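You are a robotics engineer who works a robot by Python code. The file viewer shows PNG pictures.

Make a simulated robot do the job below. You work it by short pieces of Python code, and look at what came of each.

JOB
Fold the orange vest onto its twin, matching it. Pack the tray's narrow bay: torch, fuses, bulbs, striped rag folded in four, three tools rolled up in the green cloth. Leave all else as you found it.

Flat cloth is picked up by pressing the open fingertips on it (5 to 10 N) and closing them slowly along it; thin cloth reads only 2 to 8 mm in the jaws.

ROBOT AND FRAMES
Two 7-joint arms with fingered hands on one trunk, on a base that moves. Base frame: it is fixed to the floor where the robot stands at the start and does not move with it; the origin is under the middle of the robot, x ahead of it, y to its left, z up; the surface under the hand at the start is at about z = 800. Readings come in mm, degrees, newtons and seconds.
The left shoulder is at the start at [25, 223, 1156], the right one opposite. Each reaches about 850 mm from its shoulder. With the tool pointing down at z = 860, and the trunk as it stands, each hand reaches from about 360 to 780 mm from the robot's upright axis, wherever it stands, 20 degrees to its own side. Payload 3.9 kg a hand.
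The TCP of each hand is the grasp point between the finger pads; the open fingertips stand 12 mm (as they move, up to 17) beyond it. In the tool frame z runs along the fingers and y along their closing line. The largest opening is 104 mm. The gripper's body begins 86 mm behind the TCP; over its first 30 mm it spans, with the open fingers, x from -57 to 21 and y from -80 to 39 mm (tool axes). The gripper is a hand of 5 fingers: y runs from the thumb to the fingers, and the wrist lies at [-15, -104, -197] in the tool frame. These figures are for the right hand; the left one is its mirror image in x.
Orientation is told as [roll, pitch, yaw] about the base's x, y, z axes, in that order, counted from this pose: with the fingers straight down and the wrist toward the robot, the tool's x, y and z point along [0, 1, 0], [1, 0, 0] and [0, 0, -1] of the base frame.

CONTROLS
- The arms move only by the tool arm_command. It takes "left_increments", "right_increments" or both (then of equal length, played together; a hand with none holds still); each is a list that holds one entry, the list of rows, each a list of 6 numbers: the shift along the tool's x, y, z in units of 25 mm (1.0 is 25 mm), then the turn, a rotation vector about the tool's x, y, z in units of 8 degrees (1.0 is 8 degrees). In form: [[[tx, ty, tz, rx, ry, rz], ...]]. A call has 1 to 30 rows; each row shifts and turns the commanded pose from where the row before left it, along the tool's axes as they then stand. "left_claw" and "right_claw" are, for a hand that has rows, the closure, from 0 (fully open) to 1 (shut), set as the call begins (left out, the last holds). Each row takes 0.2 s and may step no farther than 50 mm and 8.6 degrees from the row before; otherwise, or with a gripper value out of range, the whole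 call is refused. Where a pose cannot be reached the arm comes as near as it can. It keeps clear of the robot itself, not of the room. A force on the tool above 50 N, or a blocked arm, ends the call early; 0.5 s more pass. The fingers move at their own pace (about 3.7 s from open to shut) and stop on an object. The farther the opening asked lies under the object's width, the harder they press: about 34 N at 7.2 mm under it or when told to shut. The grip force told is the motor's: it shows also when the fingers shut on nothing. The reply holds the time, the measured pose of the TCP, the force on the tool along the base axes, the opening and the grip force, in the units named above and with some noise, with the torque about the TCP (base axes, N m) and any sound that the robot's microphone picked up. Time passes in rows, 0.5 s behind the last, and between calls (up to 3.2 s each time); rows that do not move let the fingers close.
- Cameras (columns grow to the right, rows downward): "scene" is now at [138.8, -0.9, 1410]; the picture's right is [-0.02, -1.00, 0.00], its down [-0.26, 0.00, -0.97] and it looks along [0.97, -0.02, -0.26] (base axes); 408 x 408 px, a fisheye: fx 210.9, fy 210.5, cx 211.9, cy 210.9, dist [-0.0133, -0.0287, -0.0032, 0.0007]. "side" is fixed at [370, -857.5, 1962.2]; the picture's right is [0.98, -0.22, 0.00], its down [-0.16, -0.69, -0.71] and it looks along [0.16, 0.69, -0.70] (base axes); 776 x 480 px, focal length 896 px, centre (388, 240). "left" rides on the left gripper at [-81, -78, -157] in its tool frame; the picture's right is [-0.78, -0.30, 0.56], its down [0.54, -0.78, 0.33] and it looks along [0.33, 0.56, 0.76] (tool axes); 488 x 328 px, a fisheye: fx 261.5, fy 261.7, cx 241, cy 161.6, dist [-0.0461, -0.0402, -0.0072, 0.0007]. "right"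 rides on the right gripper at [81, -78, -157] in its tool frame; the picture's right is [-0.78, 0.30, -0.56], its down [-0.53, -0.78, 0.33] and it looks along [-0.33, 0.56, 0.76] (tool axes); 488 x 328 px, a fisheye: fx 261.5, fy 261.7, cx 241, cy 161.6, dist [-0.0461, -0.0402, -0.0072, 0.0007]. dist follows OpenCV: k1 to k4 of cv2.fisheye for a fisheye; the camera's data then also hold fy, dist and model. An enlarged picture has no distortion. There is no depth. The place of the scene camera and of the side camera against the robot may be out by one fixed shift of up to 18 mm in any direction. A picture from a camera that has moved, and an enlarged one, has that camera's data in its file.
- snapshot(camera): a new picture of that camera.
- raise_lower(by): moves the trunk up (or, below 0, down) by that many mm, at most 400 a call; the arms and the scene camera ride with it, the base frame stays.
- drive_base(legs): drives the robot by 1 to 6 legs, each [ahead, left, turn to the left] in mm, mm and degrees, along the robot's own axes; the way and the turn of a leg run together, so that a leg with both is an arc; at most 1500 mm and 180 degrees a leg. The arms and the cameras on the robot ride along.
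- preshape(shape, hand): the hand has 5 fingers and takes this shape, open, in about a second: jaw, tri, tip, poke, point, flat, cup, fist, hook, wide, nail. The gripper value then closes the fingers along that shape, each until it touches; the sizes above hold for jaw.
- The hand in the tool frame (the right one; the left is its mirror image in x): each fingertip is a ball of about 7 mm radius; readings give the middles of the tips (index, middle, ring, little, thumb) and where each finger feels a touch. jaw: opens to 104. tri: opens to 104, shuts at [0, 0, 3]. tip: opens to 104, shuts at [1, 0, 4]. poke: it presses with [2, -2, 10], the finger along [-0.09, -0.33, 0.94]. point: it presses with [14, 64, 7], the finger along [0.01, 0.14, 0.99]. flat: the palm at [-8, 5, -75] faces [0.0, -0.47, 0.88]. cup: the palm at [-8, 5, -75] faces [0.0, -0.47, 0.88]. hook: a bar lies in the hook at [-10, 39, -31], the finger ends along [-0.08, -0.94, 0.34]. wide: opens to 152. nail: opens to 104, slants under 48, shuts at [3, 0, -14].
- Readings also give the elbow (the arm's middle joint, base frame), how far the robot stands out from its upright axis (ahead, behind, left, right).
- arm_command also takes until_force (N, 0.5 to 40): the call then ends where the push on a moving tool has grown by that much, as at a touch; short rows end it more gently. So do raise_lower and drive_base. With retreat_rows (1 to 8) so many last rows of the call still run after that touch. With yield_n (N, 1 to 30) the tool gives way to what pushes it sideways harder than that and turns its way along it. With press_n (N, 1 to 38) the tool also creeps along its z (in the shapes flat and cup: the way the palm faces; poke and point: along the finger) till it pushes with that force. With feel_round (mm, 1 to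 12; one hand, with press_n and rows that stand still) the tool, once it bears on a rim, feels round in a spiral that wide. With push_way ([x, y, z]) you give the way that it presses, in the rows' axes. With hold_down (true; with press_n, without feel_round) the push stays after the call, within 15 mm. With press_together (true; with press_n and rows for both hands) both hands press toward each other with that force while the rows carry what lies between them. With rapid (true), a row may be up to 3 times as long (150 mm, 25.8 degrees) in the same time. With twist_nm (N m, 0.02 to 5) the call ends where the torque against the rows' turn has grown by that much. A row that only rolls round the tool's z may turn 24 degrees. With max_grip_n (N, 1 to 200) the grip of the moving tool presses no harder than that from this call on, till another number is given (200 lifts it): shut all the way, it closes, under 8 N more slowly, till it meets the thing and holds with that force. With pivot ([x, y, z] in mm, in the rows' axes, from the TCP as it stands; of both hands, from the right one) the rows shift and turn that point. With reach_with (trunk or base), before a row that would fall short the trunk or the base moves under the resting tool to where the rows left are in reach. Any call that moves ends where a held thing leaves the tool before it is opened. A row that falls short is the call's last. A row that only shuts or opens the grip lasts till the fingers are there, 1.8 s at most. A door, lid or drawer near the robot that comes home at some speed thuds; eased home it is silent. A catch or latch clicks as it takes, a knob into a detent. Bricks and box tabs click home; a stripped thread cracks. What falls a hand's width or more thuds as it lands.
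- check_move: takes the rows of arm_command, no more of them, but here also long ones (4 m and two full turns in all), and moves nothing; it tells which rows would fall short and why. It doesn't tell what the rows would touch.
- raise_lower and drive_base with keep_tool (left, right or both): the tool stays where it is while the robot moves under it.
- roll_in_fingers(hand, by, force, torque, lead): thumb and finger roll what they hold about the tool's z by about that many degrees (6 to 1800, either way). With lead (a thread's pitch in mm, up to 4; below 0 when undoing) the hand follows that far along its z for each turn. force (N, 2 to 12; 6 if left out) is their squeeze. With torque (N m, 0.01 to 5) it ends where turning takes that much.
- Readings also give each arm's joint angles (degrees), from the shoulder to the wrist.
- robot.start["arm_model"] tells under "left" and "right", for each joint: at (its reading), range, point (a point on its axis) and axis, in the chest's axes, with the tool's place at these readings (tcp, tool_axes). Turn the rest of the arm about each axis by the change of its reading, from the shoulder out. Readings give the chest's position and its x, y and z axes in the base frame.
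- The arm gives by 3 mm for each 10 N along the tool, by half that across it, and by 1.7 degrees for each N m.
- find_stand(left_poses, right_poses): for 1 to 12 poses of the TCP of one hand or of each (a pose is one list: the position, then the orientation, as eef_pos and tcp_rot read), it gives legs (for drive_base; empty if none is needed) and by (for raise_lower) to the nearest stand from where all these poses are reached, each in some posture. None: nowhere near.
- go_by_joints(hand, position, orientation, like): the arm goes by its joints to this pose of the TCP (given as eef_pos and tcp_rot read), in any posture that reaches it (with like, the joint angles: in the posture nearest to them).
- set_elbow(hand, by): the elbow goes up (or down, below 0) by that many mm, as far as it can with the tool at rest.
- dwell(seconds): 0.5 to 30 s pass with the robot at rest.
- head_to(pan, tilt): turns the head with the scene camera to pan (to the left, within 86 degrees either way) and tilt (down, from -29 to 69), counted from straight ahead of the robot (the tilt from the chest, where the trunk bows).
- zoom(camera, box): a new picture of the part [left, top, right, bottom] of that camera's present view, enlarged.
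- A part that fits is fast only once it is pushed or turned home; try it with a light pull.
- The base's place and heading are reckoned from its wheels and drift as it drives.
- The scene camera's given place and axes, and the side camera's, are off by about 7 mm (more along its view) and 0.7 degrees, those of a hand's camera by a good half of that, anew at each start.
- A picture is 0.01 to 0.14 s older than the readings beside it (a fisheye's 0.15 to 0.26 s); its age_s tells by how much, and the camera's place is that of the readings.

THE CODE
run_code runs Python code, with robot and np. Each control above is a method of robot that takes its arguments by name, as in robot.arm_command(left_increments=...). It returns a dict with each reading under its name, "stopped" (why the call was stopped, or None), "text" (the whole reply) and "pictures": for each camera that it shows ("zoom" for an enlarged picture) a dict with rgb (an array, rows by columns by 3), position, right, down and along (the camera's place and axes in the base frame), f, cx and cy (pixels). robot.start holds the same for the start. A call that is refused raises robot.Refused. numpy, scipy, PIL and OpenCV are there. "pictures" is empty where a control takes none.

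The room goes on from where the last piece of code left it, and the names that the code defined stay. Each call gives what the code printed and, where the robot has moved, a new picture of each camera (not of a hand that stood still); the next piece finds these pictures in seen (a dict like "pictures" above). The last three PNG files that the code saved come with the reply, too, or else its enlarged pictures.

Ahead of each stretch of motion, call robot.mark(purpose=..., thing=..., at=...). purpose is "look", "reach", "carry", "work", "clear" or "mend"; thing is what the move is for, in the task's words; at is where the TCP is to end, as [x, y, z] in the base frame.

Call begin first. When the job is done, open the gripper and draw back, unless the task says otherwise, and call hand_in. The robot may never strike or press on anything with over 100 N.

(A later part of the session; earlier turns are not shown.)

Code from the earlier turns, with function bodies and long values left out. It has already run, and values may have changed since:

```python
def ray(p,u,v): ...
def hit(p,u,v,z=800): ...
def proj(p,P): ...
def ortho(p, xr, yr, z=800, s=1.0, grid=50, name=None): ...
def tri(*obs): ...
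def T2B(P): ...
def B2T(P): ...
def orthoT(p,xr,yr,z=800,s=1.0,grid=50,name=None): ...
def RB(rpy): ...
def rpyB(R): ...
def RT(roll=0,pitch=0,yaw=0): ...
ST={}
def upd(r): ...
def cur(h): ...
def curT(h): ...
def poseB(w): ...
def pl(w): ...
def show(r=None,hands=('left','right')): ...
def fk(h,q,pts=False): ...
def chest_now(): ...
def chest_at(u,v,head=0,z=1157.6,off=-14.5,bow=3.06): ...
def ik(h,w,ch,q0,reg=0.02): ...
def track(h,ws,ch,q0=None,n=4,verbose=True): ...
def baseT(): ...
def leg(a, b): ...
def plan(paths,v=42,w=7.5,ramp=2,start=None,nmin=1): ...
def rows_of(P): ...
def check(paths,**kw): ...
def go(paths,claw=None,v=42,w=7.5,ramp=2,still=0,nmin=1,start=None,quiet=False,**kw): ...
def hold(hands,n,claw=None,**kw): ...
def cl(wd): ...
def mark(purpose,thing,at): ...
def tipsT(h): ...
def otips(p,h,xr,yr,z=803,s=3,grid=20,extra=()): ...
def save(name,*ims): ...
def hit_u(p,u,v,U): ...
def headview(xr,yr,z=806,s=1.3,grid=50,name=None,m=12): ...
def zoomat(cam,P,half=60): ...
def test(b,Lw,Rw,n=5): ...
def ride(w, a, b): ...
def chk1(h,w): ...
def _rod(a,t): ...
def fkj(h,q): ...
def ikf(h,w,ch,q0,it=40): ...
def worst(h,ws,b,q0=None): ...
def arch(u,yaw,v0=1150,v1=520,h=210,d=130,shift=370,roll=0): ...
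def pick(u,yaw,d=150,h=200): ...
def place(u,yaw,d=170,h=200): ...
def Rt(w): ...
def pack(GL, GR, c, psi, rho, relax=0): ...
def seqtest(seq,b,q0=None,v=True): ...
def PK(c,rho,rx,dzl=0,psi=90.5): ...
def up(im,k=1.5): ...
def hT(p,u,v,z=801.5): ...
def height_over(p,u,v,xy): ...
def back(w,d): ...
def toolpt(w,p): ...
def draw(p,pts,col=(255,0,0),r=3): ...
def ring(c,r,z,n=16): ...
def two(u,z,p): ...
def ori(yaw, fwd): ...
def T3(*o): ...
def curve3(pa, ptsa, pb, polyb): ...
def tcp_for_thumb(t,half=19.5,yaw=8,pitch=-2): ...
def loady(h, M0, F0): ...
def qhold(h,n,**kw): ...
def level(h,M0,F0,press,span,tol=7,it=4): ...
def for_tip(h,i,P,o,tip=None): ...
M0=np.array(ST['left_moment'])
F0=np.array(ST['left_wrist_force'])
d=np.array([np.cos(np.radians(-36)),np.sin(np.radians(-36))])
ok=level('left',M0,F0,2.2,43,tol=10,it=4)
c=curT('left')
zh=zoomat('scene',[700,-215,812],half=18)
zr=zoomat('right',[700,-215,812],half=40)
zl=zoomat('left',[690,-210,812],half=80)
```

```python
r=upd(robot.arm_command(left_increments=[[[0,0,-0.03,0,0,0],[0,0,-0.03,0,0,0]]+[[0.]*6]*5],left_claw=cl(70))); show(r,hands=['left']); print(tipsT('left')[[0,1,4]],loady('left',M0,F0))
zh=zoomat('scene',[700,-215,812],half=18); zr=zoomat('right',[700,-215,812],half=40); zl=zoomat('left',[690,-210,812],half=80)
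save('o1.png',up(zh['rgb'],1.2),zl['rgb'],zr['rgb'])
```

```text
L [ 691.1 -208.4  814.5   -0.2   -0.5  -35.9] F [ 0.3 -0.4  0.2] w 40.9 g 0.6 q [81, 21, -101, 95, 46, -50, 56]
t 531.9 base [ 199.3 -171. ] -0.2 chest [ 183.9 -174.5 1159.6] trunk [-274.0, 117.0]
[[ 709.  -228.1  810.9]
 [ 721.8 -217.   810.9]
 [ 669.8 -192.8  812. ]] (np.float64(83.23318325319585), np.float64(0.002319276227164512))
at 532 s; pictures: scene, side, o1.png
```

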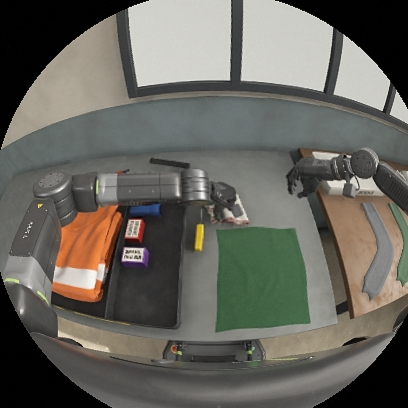

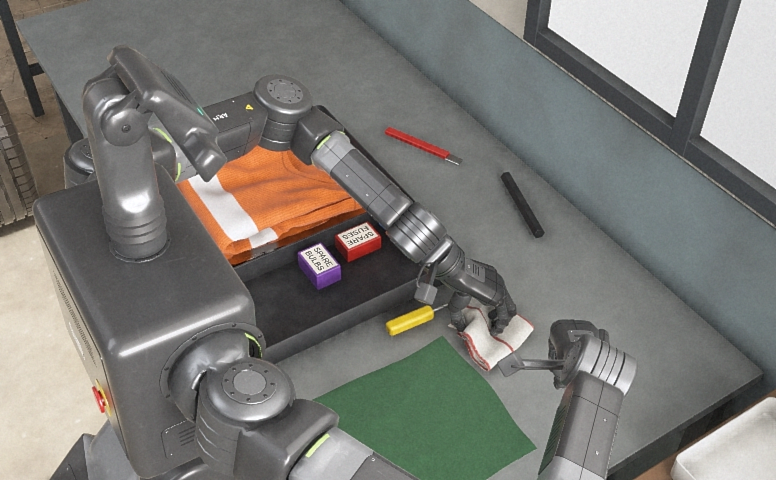

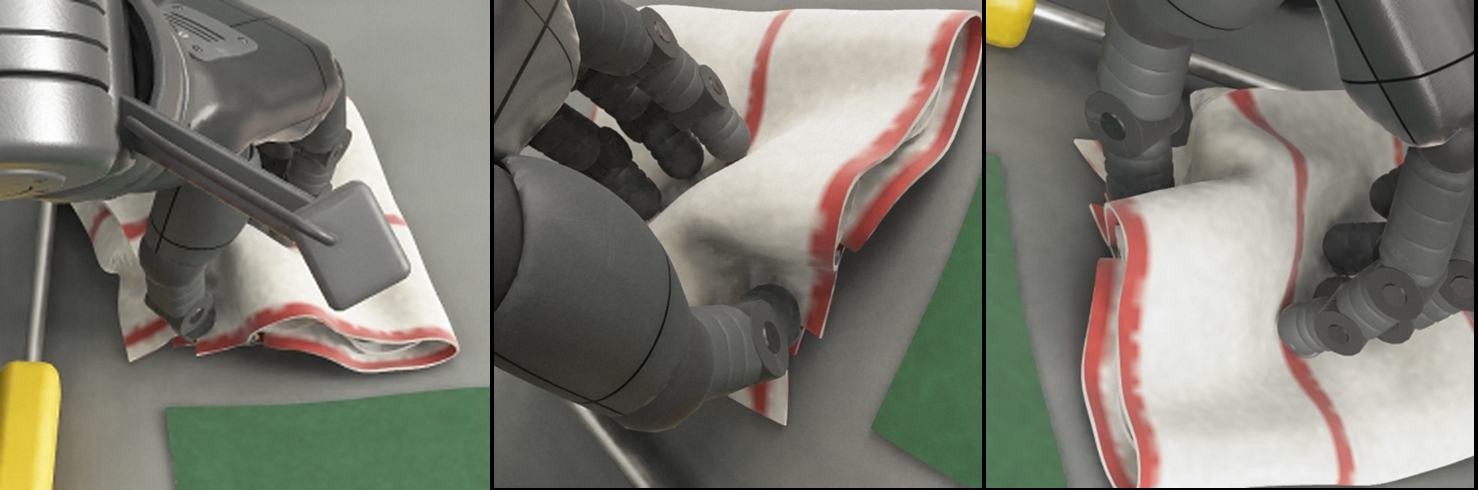

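```python
print([l for l in r['text'].split('\n') if l.startswith('left')])
r=hold(['left'],6,claw={'left':cl(62)}); print(tipsT('left')[[0,1,4]]); print([l for l in r['text'].split('\n') if 'touch' in l or 'finger' in l])
zh=zoomat('scene',[700,-215,812],half=18); zr=zoomat('right',[700,-215,812],half=40); zl=zoomat('left',[690,-210,812],half=80)
save('o1.png',up(zh['rgb'],1.2),zl['rgb'],zr['rgb'])
```

```text
['left_eef_pos: [721.5, 21.7, 814.5]', 'left_tcp_rot: [-0.2, -0.5, -17.4]', 'left_wrist_force: [0.4, -0.3, 0.2]', 'left_mean force: [0.43, -0.24, 0.31]', 'left_moment: [0.03, 0.05, 0.0]', 'left_gripper_width: 40.9', 'left_grip_force: 0.6', 'left_shape: jaw', 'left_fingertips: [[-5.5, 26.0, 3.8], [11.0, 29.9, 3.8], [28.2, 22.4, -0.2], [43.4, 25.1, -11.7], [0.1, -26.4, 2.3]]', 'left_joint angles: [81.0, 20.7, -101.2, 95.0, 45.9, -50.2, 55.9]', 'left_elbow: [453.0, 308.0, 1090.0]', "left joints allow a turn about the tool's z of: [30.0, -140.0]"]
L [ 691.1 -208.4  814.4   -0.2   -0.5  -35.9] F [ 0.2 -0.2  0.3] w 61.4 g 0.1 q [81, 21, -101, 95, 46, -50, 56]
t 533.9 base [ 199.3 -171. ] -0.2 chest [ 183.9 -174.5 1159.6] trunk [-274.0, 117.0]
[[ 718.  -234.7  809.9]
 [ 728.2 -222.3  810.9]
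 [ 659.7 -185.5  811.5]]
['left_fingertips: [[-5.6, 37.2, 4.8], [10.5, 38.2, 3.8], [27.9, 38.6, -0.5], [42.8, 40.9, -11.5], [0.1, -38.9, 2.6]]', 'right_fingertips: [[5.8, 12.2, 3.7], [-10.8, 11.6, 3.9], [-27.7, 13.2, -0.1], [-43.7, 15.1, -11.0], [-0.6, -12.8, 2.9]]']
at 534 s; pictures: scene, left, side, o1.png
```

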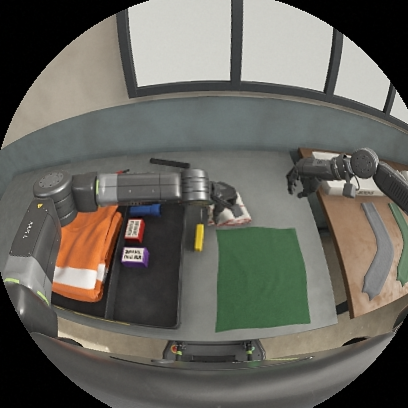

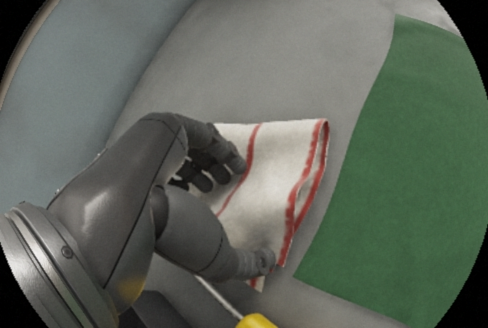

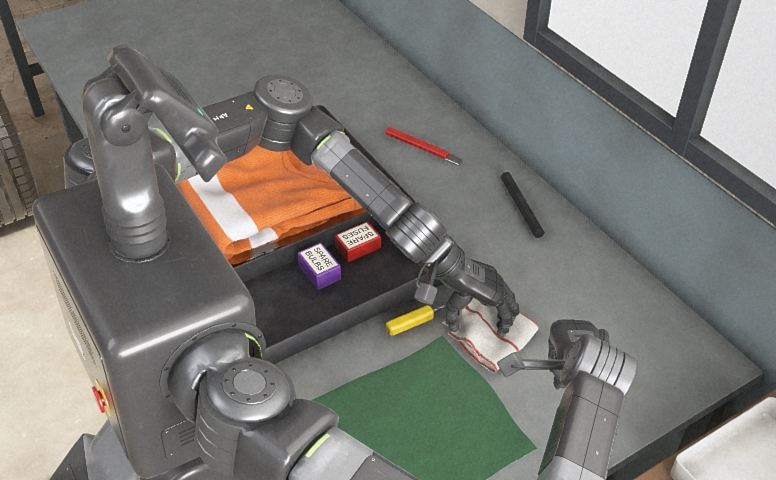

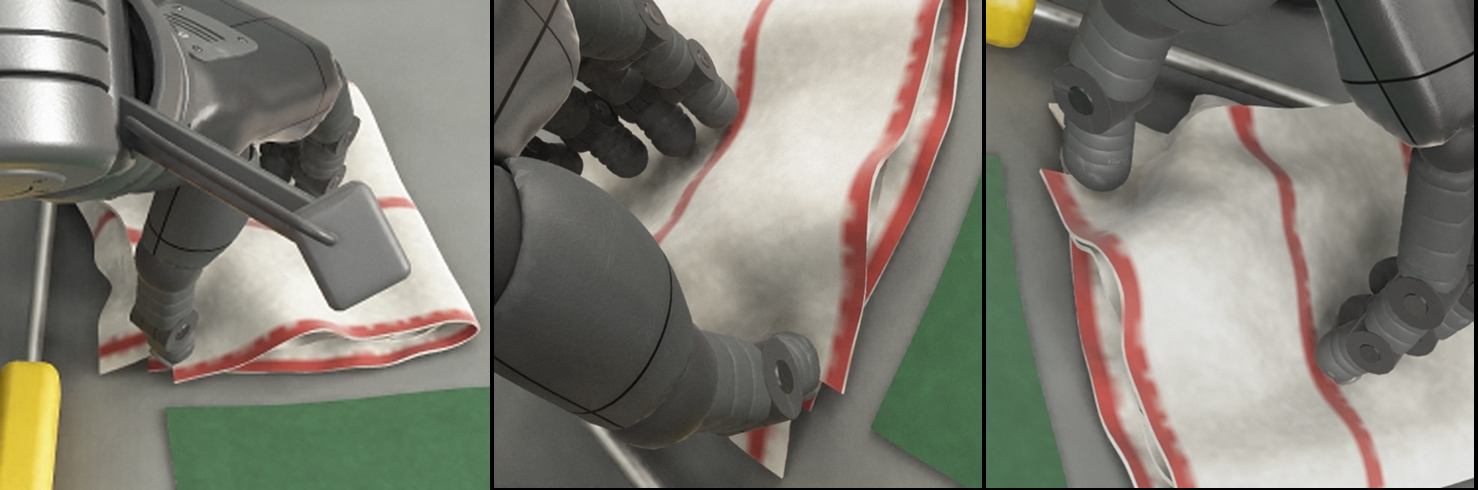

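```python
r=upd(robot.arm_command(left_increments=[[[0.]*6]*2],left_claw=cl(71)))
c=curT('left')
r=go({'left':[[c[0]+1,c[1]-4,c[2]-1.2],[c[0]+14,c[1]-45,c[2]-1.2]]},v=10,ramp=1); c=curT('left')
paths={'left':[[c[0],c[1],c[2]+45,0,-2,-35],[740,-60,935,0,-8,-15],[800,130,945,0,-12,10]],
       'right':[[682,-405,925,0,-8,58],[705,-330,905,0,-4,85],[725,-245,868,0,0,104]]}
check(paths,v=36)
mark('reach','striped rag',[725,-225,815])
r=go(paths,claw={'right':cl(36)},v=36)
im,zv=headview((640,860),(-400,-130),z=805,s=2.6,grid=20)
zr=zoomat('right',[725,-250,808],half=90)
save('o1.png',im,otips(zr,'right',(640,840),(-360,-160),z=808,s=2.8))
```

```text
L [ 704.6 -253.6  813.7   -0.2   -0.4  -35.9] F [0.5 0.2 0.7] w 70.8 g 0.1 q [80, 13, -100, 86, 48, -51, 54]
t 536.3 base [ 199.3 -171. ] -0.2 chest [ 184.  -174.8 1159.6] trunk [-274.0, 117.0]
15 rows; every row is in reach
left fingertips at the last pose, as now bent (base frame): [[758.0, 393.0, 949.0], [749.0, 407.0, 949.0], [741.0, 422.0, 953.0], [732.0, 435.0, 966.0], [681.0, 358.0, 932.0]]
right fingertips at the last pose, as now bent (base frame): [[753.0, 5.0, 865.0], [767.0, 14.0, 865.0], [781.0, 24.0, 869.0], [793.0, 33.0, 881.0], [772.0, -13.0, 866.0]]
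L [800.  130.9 943.8  -0.5 -12.2   9.8] F [ 0.2 -0.7  0.1] w 70.8 g 0.1 q [90, 56, -93, 99, 42, -58, 68]
R [ 724.3 -245.   868.9    0.     0.1  104.1] F [ 0.2 -0.2  0.3] w 35.4 g 0.0 q [79, 26, -82, 66, 112, -72, -71]
t 540.5 base [ 199.3 -171. ] -0.2 chest [ 184.4 -172.  1160.5] trunk [-274.0, 117.0]
at 541 s; pictures: scene, right, left, side, o1.png
```

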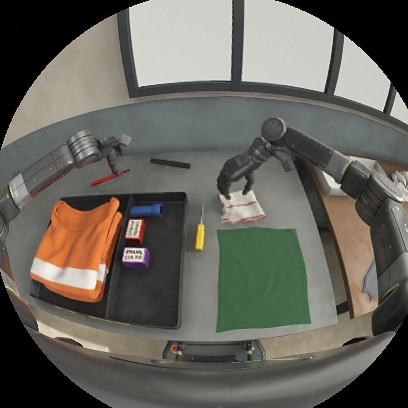

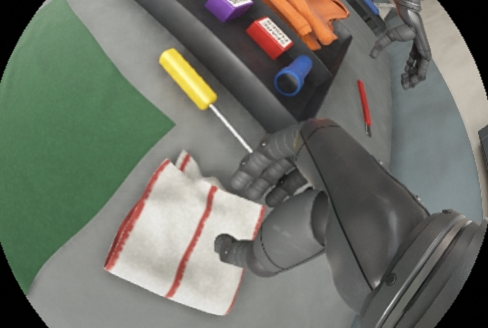

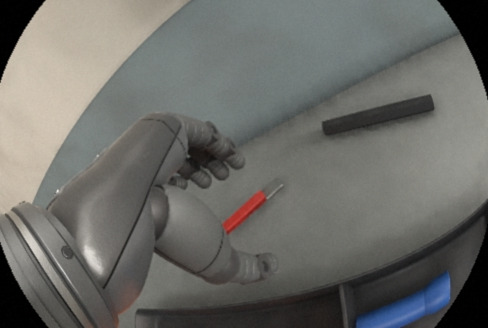

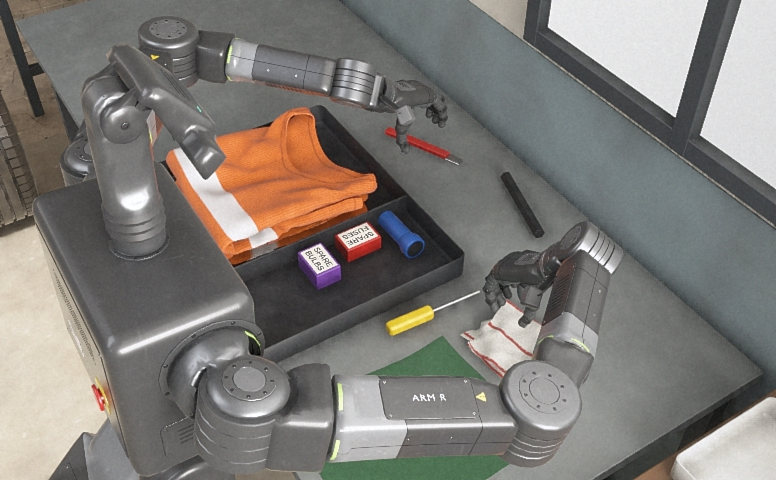

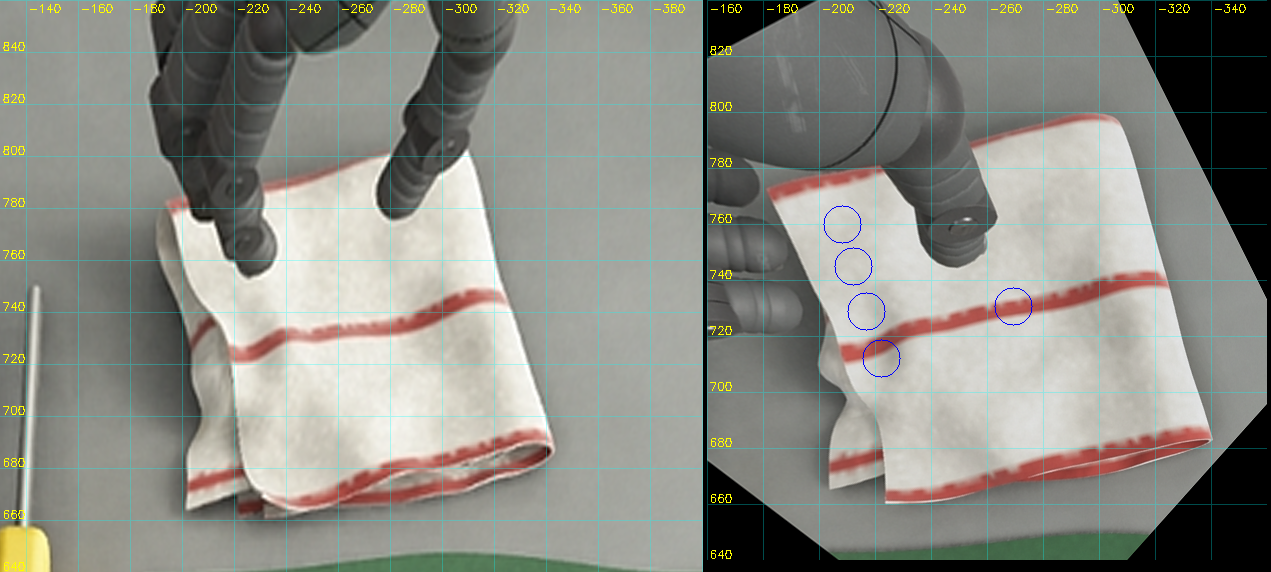

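```python
W=[[723,-226,845,0,0.5,103],[722.5,-223,828,0,0.5,103]]
r=go({'right':W},claw={'right':cl(40)},v=12,ramp=1,still=2)
M0=np.array(ST['right_moment']); F0=np.array(ST['right_wrist_force'])
r=go({'right':[[722.5,-223,817,0,0.5,103]]},v=6,ramp=0,quiet=True)
r=hold(['right'],4,press_n=10); print(tipsT('right'))
ok=level('right',M0,F0,10,55,it=4); print(ok)
zr=zoomat('right',[722,-223,808],half=70); zh=zoomat('scene',[720,-235,810],half=18)
save('o1.png',up(zr['rgb'],1.3),up(zh['rgb'],1.5))
```

```text
R [ 722.3 -222.6  827.6    0.2    0.2  103.1] F [ 0.1 -0.3  0.4] w 39.1 g 0.1 q [76, 23, -84, 63, 112, -68, -72]
t 542.2 base [ 199.3 -171. ] -0.2 chest [ 184.7 -171.7 1159.4] trunk [-274.0, 117.0]
R [ 723.3 -222.7  813.1   -0.3    1.1  102.6] F [-0.3 -0.3 10. ] w 40.9 g 0.0 q [75, 22, -84, 62, 110, -66, -72]
t 544.3 base [ 199.3 -171. ] -0.2 chest [ 183.5 -171.6 1159.4] trunk [-274.0, 117.0]
[[ 711.2 -197.7  808.6]
 [ 728.5 -193.8  808.5]
 [ 744.9 -190.1  812.4]
 [ 759.  -183.3  824.7]
 [ 728.9 -250.7  811.1]]
  pitch 1.1 z 813.1 load at -34 mm, 9.6 N tips [808.6 808.5 811.1]
  pitch 1.8 z 813.3 load at -25 mm, 10.2 N tips [808.6 808.3 811.5]
  pitch 2.4 z 813.3 load at 4 mm, 9.2 N tips [808.3 808.5 810.9]
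True
at 546 s; pictures: scene, right, side, o1.png
```

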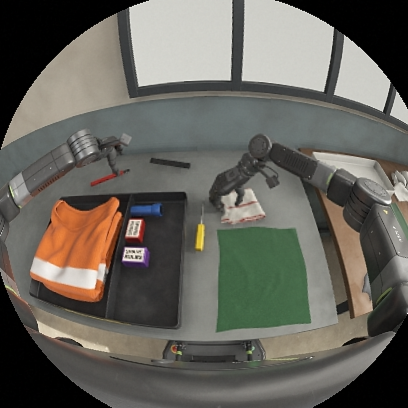

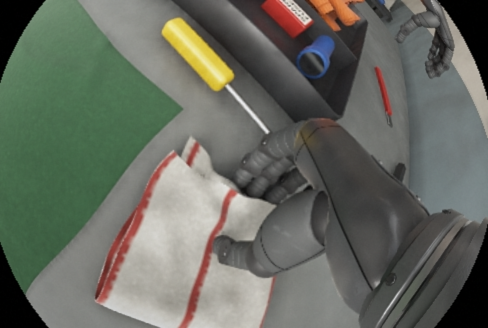

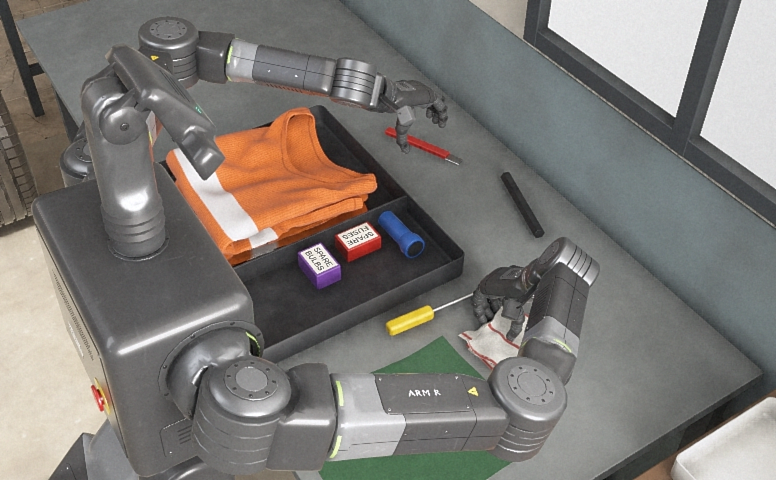

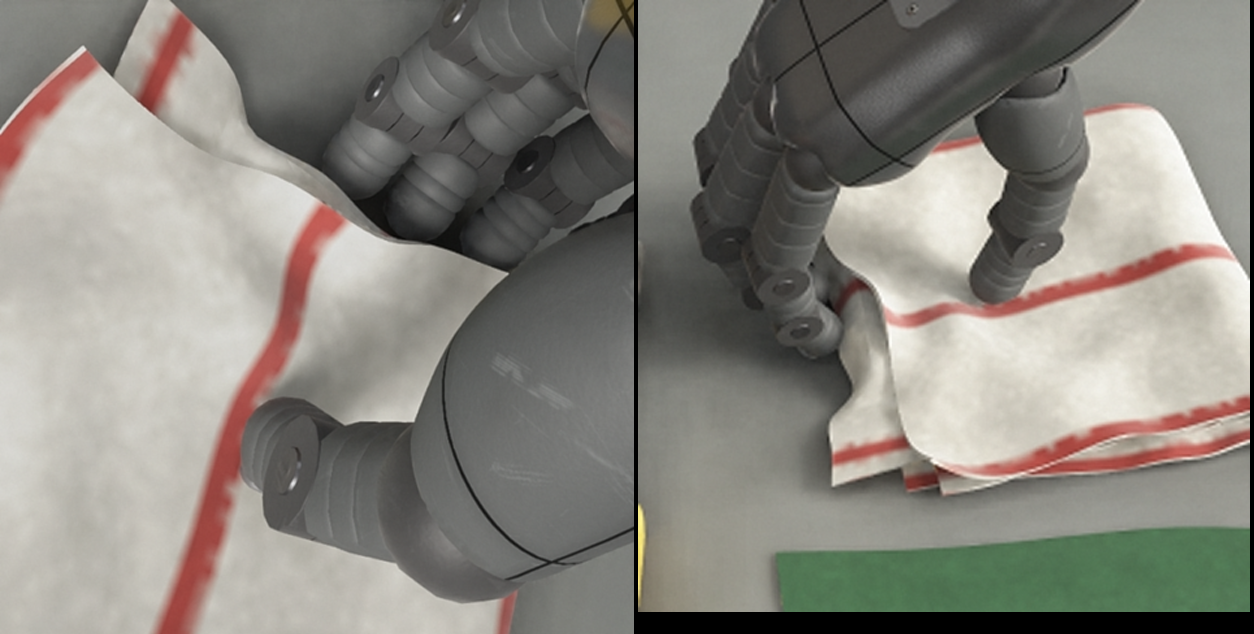

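```python
import inspect
print(curT('right'), curT('left'), baseT())
r1=robot.snapshot(camera='right')['pictures']['right']
r2=robot.snapshot(camera='scene')['pictures']['scene']
r3=robot.snapshot(camera='side')['pictures']['side']
from PIL import Image
Image.fromarray(r1['rgb']).resize((976,656)).save('o1.png')
Image.fromarray(r2['rgb']).resize((816,816)).save('o2.png')
Image.fromarray(r3['rgb']).save('o3.png')
```

```text
[ 723.3 -222.   813.3    0.     2.4  102.9] [799.9 130.1 944.1  -0.5 -12.3   9.8] [ 199.3 -171.    -0.2]
at 546 s; pictures: o1.png, o2.png, o3.png
```

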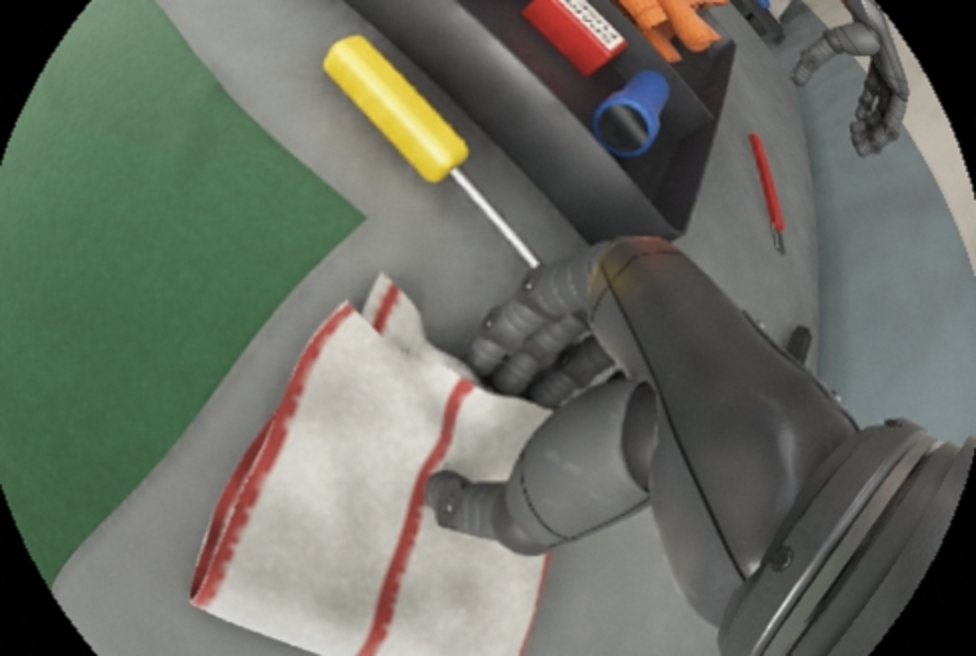

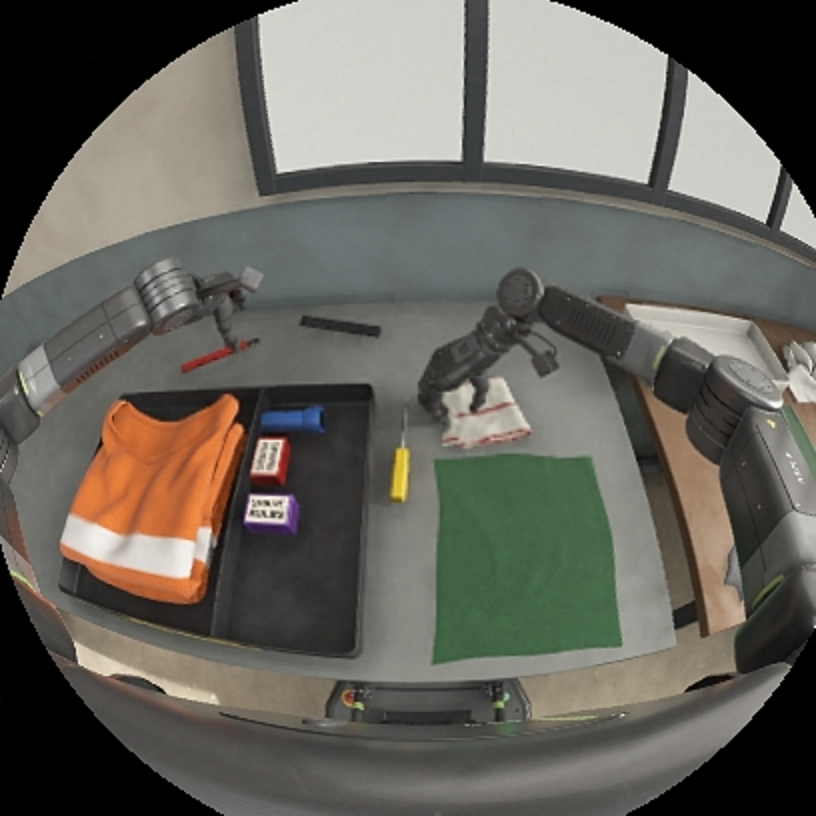

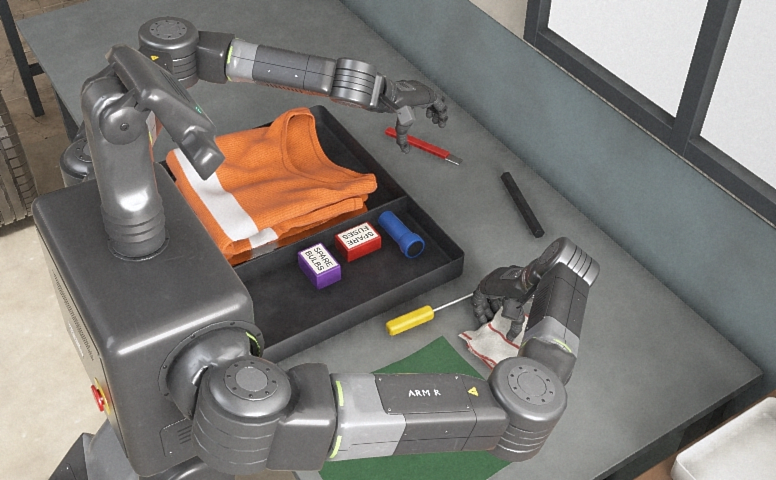

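```python
mark('reach','striped rag',[723,-222,813])
r=hold(['right'],3,claw={'right':cl(22)},press_n=10)
z=zoomat('right',[722,-222,806],half=55)
z=z if isinstance(z,dict) else z
print(type(z))
try:
    Image.fromarray(z['rgb']).save('o1.png')
except Exception as e:
    print(e); 
    try: z.save('o1.png')
    except Exception as e2: print(e2)
print(tipsT('right'))
```

```text
R [ 723.2 -221.5  812.1   -0.1    2.3  102.9] F [ 0.1  0.8 10.2] w 13.8 g 1.1 q [75, 21, -85, 62, 109, -67, -71]
t 548.1 base [ 199.3 -171. ] -0.2 chest [ 183.6 -171.4 1159.4] trunk [-274.0, 117.0]
<class 'dict'>
[[ 714.9 -210.7  808.8]
 [ 731.1 -207.5  807.8]
 [ 748.5 -206.7  812. ]
 [ 762.5 -201.5  824.1]
 [ 724.5 -230.6  811.3]]
at 548 s; pictures: scene, right, side, o1.png
```

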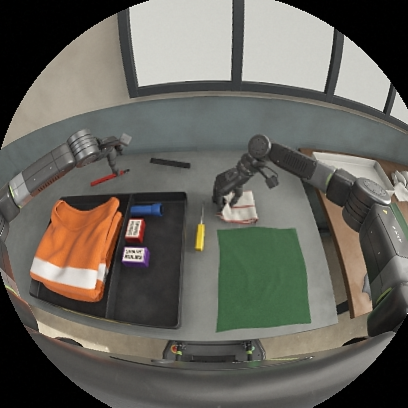

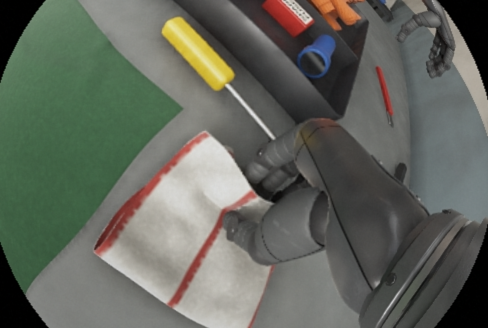

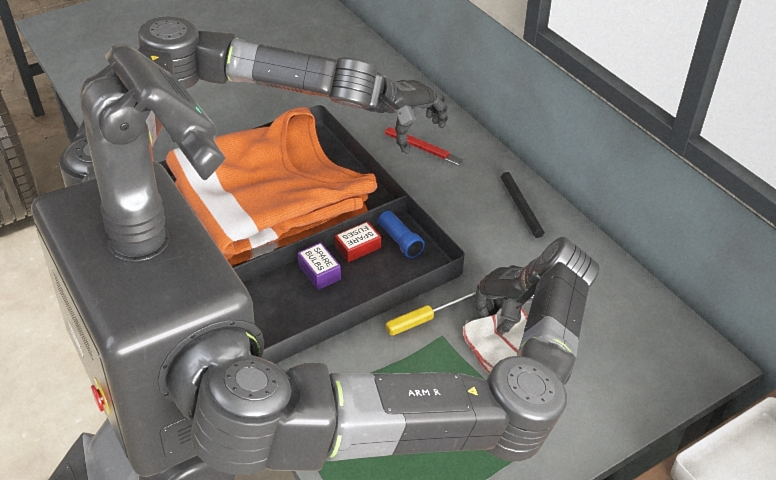

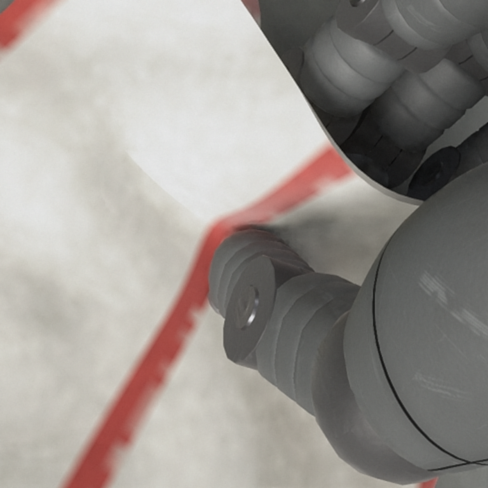

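```python
z1=zoomat('scene',[715,-235,810],half=90)
z2=zoomat('side',[715,-235,810],half=90)
z3=zoomat('right',[700,-222,810],half=90)
Image.fromarray(z1['rgb']).resize((816,816)).save('o1.png');Image.fromarray(z2['rgb']).save('o2.png');Image.fromarray(z3['rgb']).resize((800,800)).save('o3.png')
```

```text
at 548 s; pictures: o1.png, o2.png, o3.png
```

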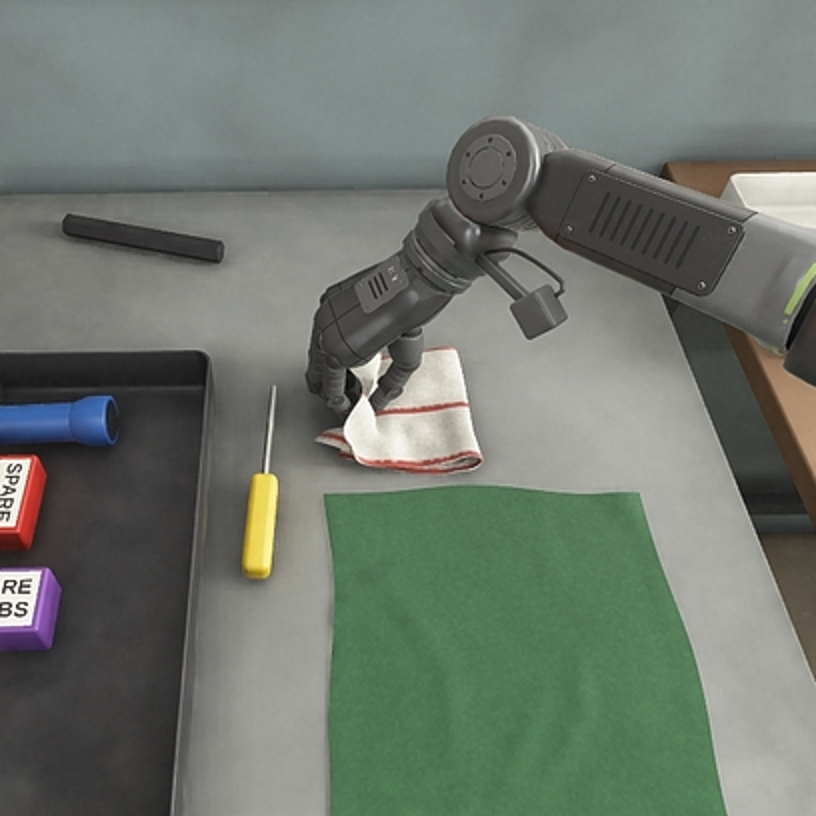

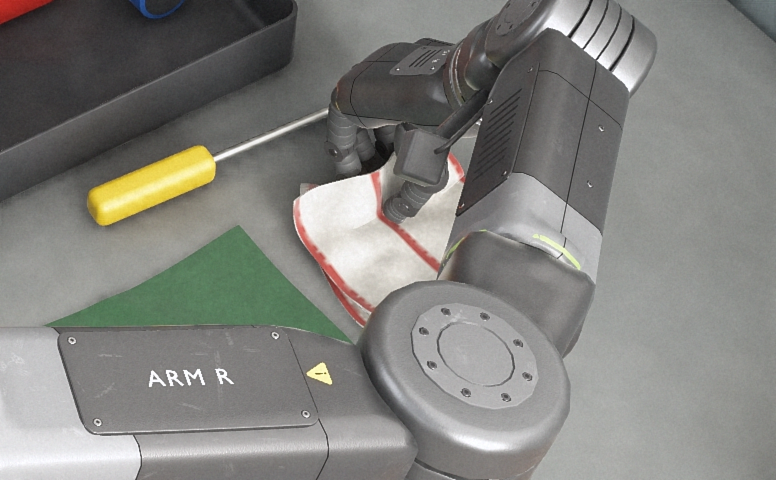

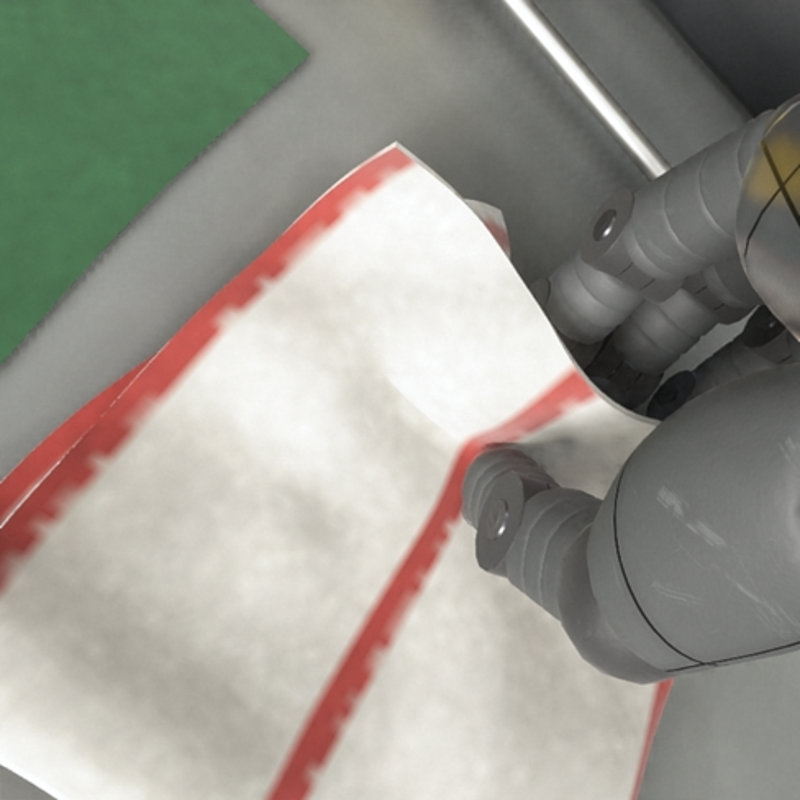

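```python
z1=zoomat('scene',[700,-222,812],half=22)
Image.fromarray(z1['rgb']).resize((900,900),Image.LANCZOS).save('o1.png')
zl=zoomat('left',[715,-222,812],half=30)
Image.fromarray(zl['rgb']).resize((800,800),Image.LANCZOS).save('o2.png')
```

```text
at 548 s; pictures: o1.png, o2.png
```

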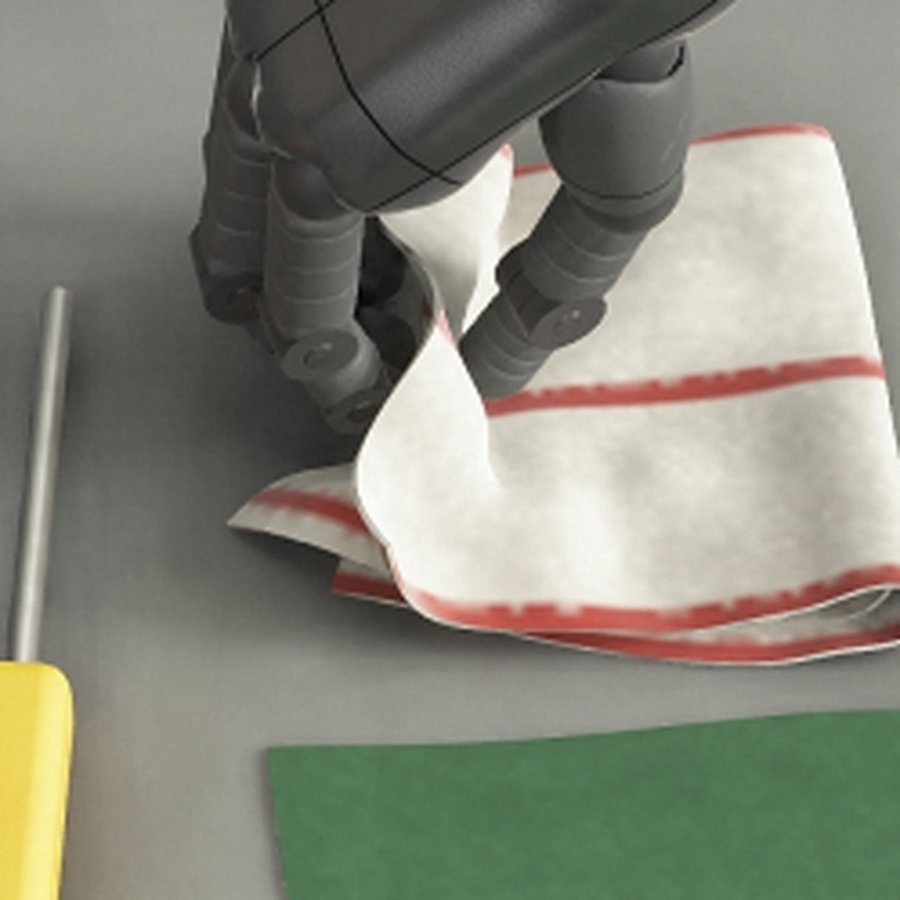

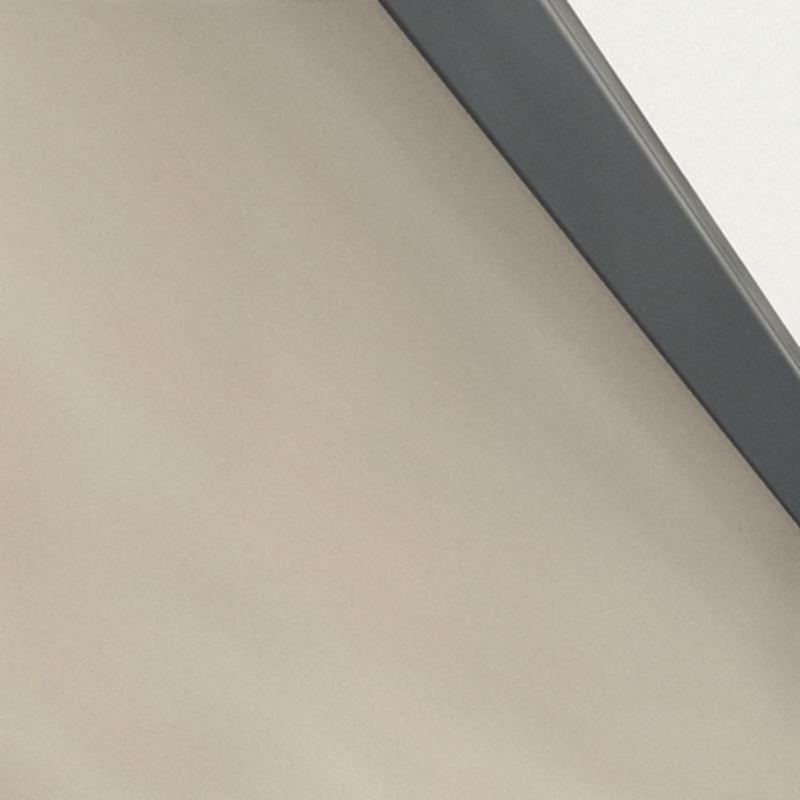

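```python
r=hold(['right'],4,claw={'right':1},press_n=8)
print(r['text'][-900:])
z1=zoomat('scene',[700,-222,812],half=22)
Image.fromarray(z1['rgb']).resize((900,900),Image.LANCZOS).save('o1.png')
```

```text
R [ 723.1 -222.4  812.5   -0.     2.2  103. ] F [-1.1 -0.8  8.2] w 5.3 g 33.8 q [75, 21, -85, 62, 109, -67, -71]
t 549.6 base [ 199.3 -171. ] -0.2 chest [ 183.5 -171.7 1159.4] trunk [-274.0, 117.0]
3, 68.2]
left_elbow: [300.1, 429.0, 1146.0]
right_eef_pos: [756.3, 18.5, 812.5]
right_tcp_rot: [0.0, 2.2, 121.5]
right_wrist_force: [-0.8, -1.1, 8.2]
right_mean force: [0.18, -0.5, 8.1]
right_moment: [0.02, 0.09, 0.03]
right_gripper_width: 5.3
right_grip_force: 33.8
right_shape: jaw
right_fingertips: [[4.6, 10.6, 3.4], [-9.1, 9.2, 4.5], [-27.3, 5.3, -0.1], [-42.7, 6.8, -12.2], [0.7, -6.0, 0.7]]
right_touch: [[8.9, 12.4, 11.2], -, -, -, -]
right_joint angles: [75.4, 21.3, -84.9, 62.0, 109.4, -66.9, -71.3]
right_elbow: [652.0, -305.0, 1066.0]
right joints allow a turn about the tool's z of: [230.0, -50.0]
trunk travel left (down, up): [-274.0, 117.0]
robot x, y, heading: [243.3, -98.9, 18.3]
stands out: [660.0, 380.0, 550.0, 390.0]
chest position: [228.5, -104.6, 1159.4]
chest axes: [[0.9466, 0.3184, -0.0519], [-0.3188, 0.9478, -0.001], [0.0489, 0.0175, 0.9987]]
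head pan, tilt: [0.1, 50.1]
at 550 s; pictures: scene, right, side, o1.png
```

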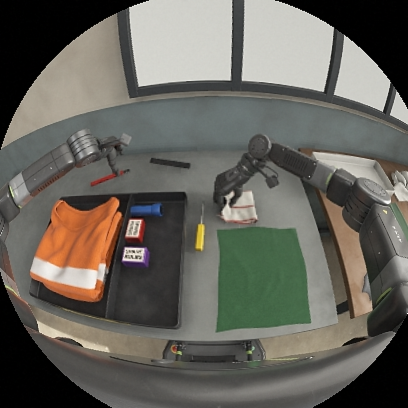

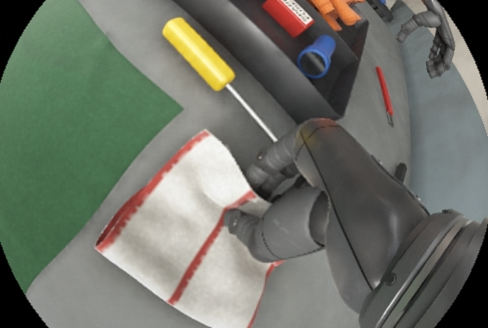

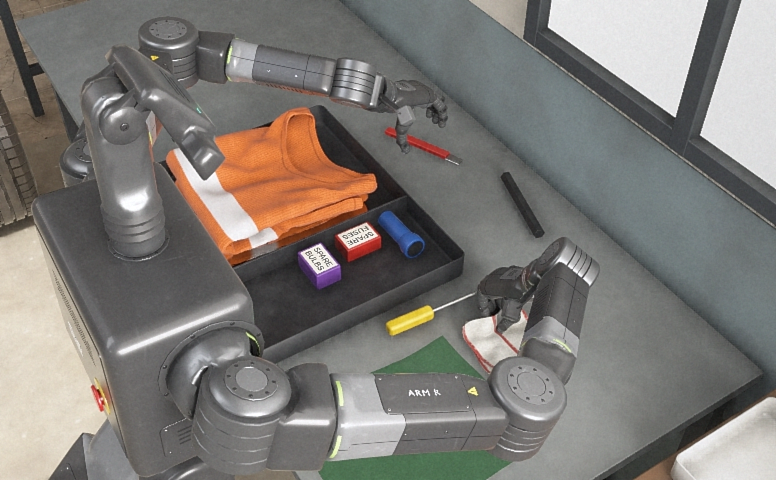

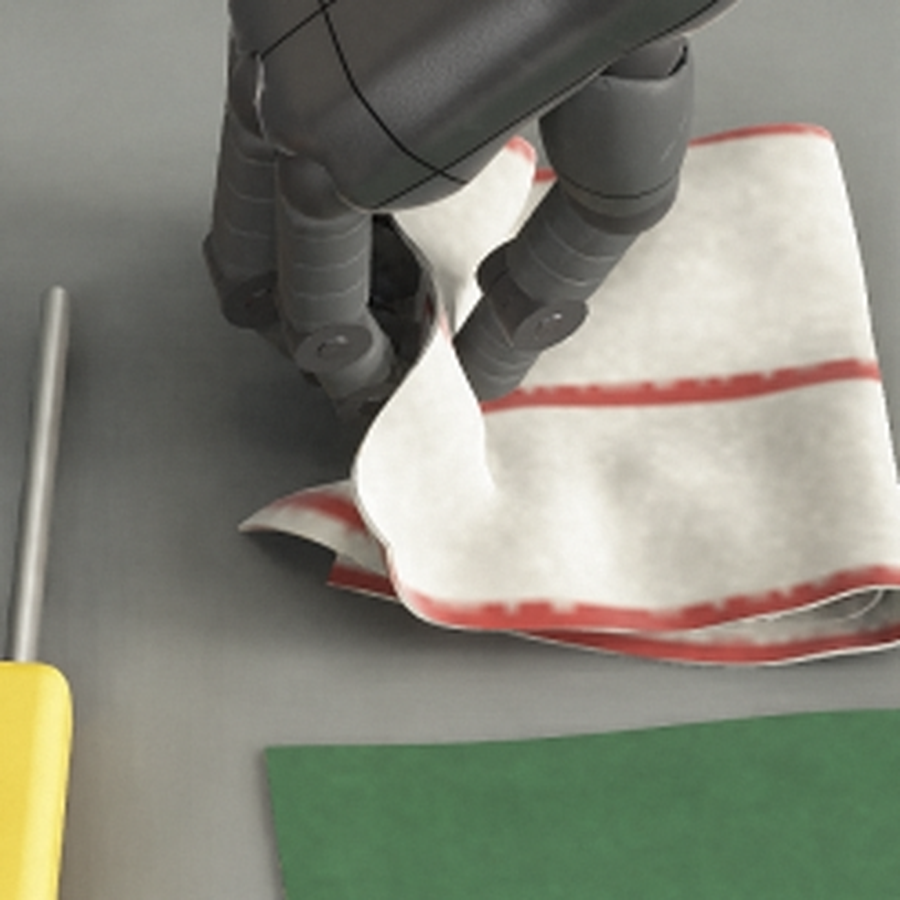

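```python
mark('carry','striped rag',[427,50,824])
r=go({'right':[[723,-222,850]]},v=12)
z1=zoomat('scene',[705,-235,830],half=26)
Image.fromarray(z1['rgb']).resize((900,900),Image.LANCZOS).save('o1.png')
```

```text
R [ 722.5 -222.2  845.1    0.1    2.2  103. ] F [ 0.2 -0.3  0.1] w 4.6 g 34.4 q [78, 23, -84, 66, 109, -69, -68]
t 551.7 base [ 199.3 -171. ] -0.2 chest [ 184.7 -171.7 1159.4] trunk [-274.0, 117.0]
at 552 s; pictures: scene, right, side, o1.png
```

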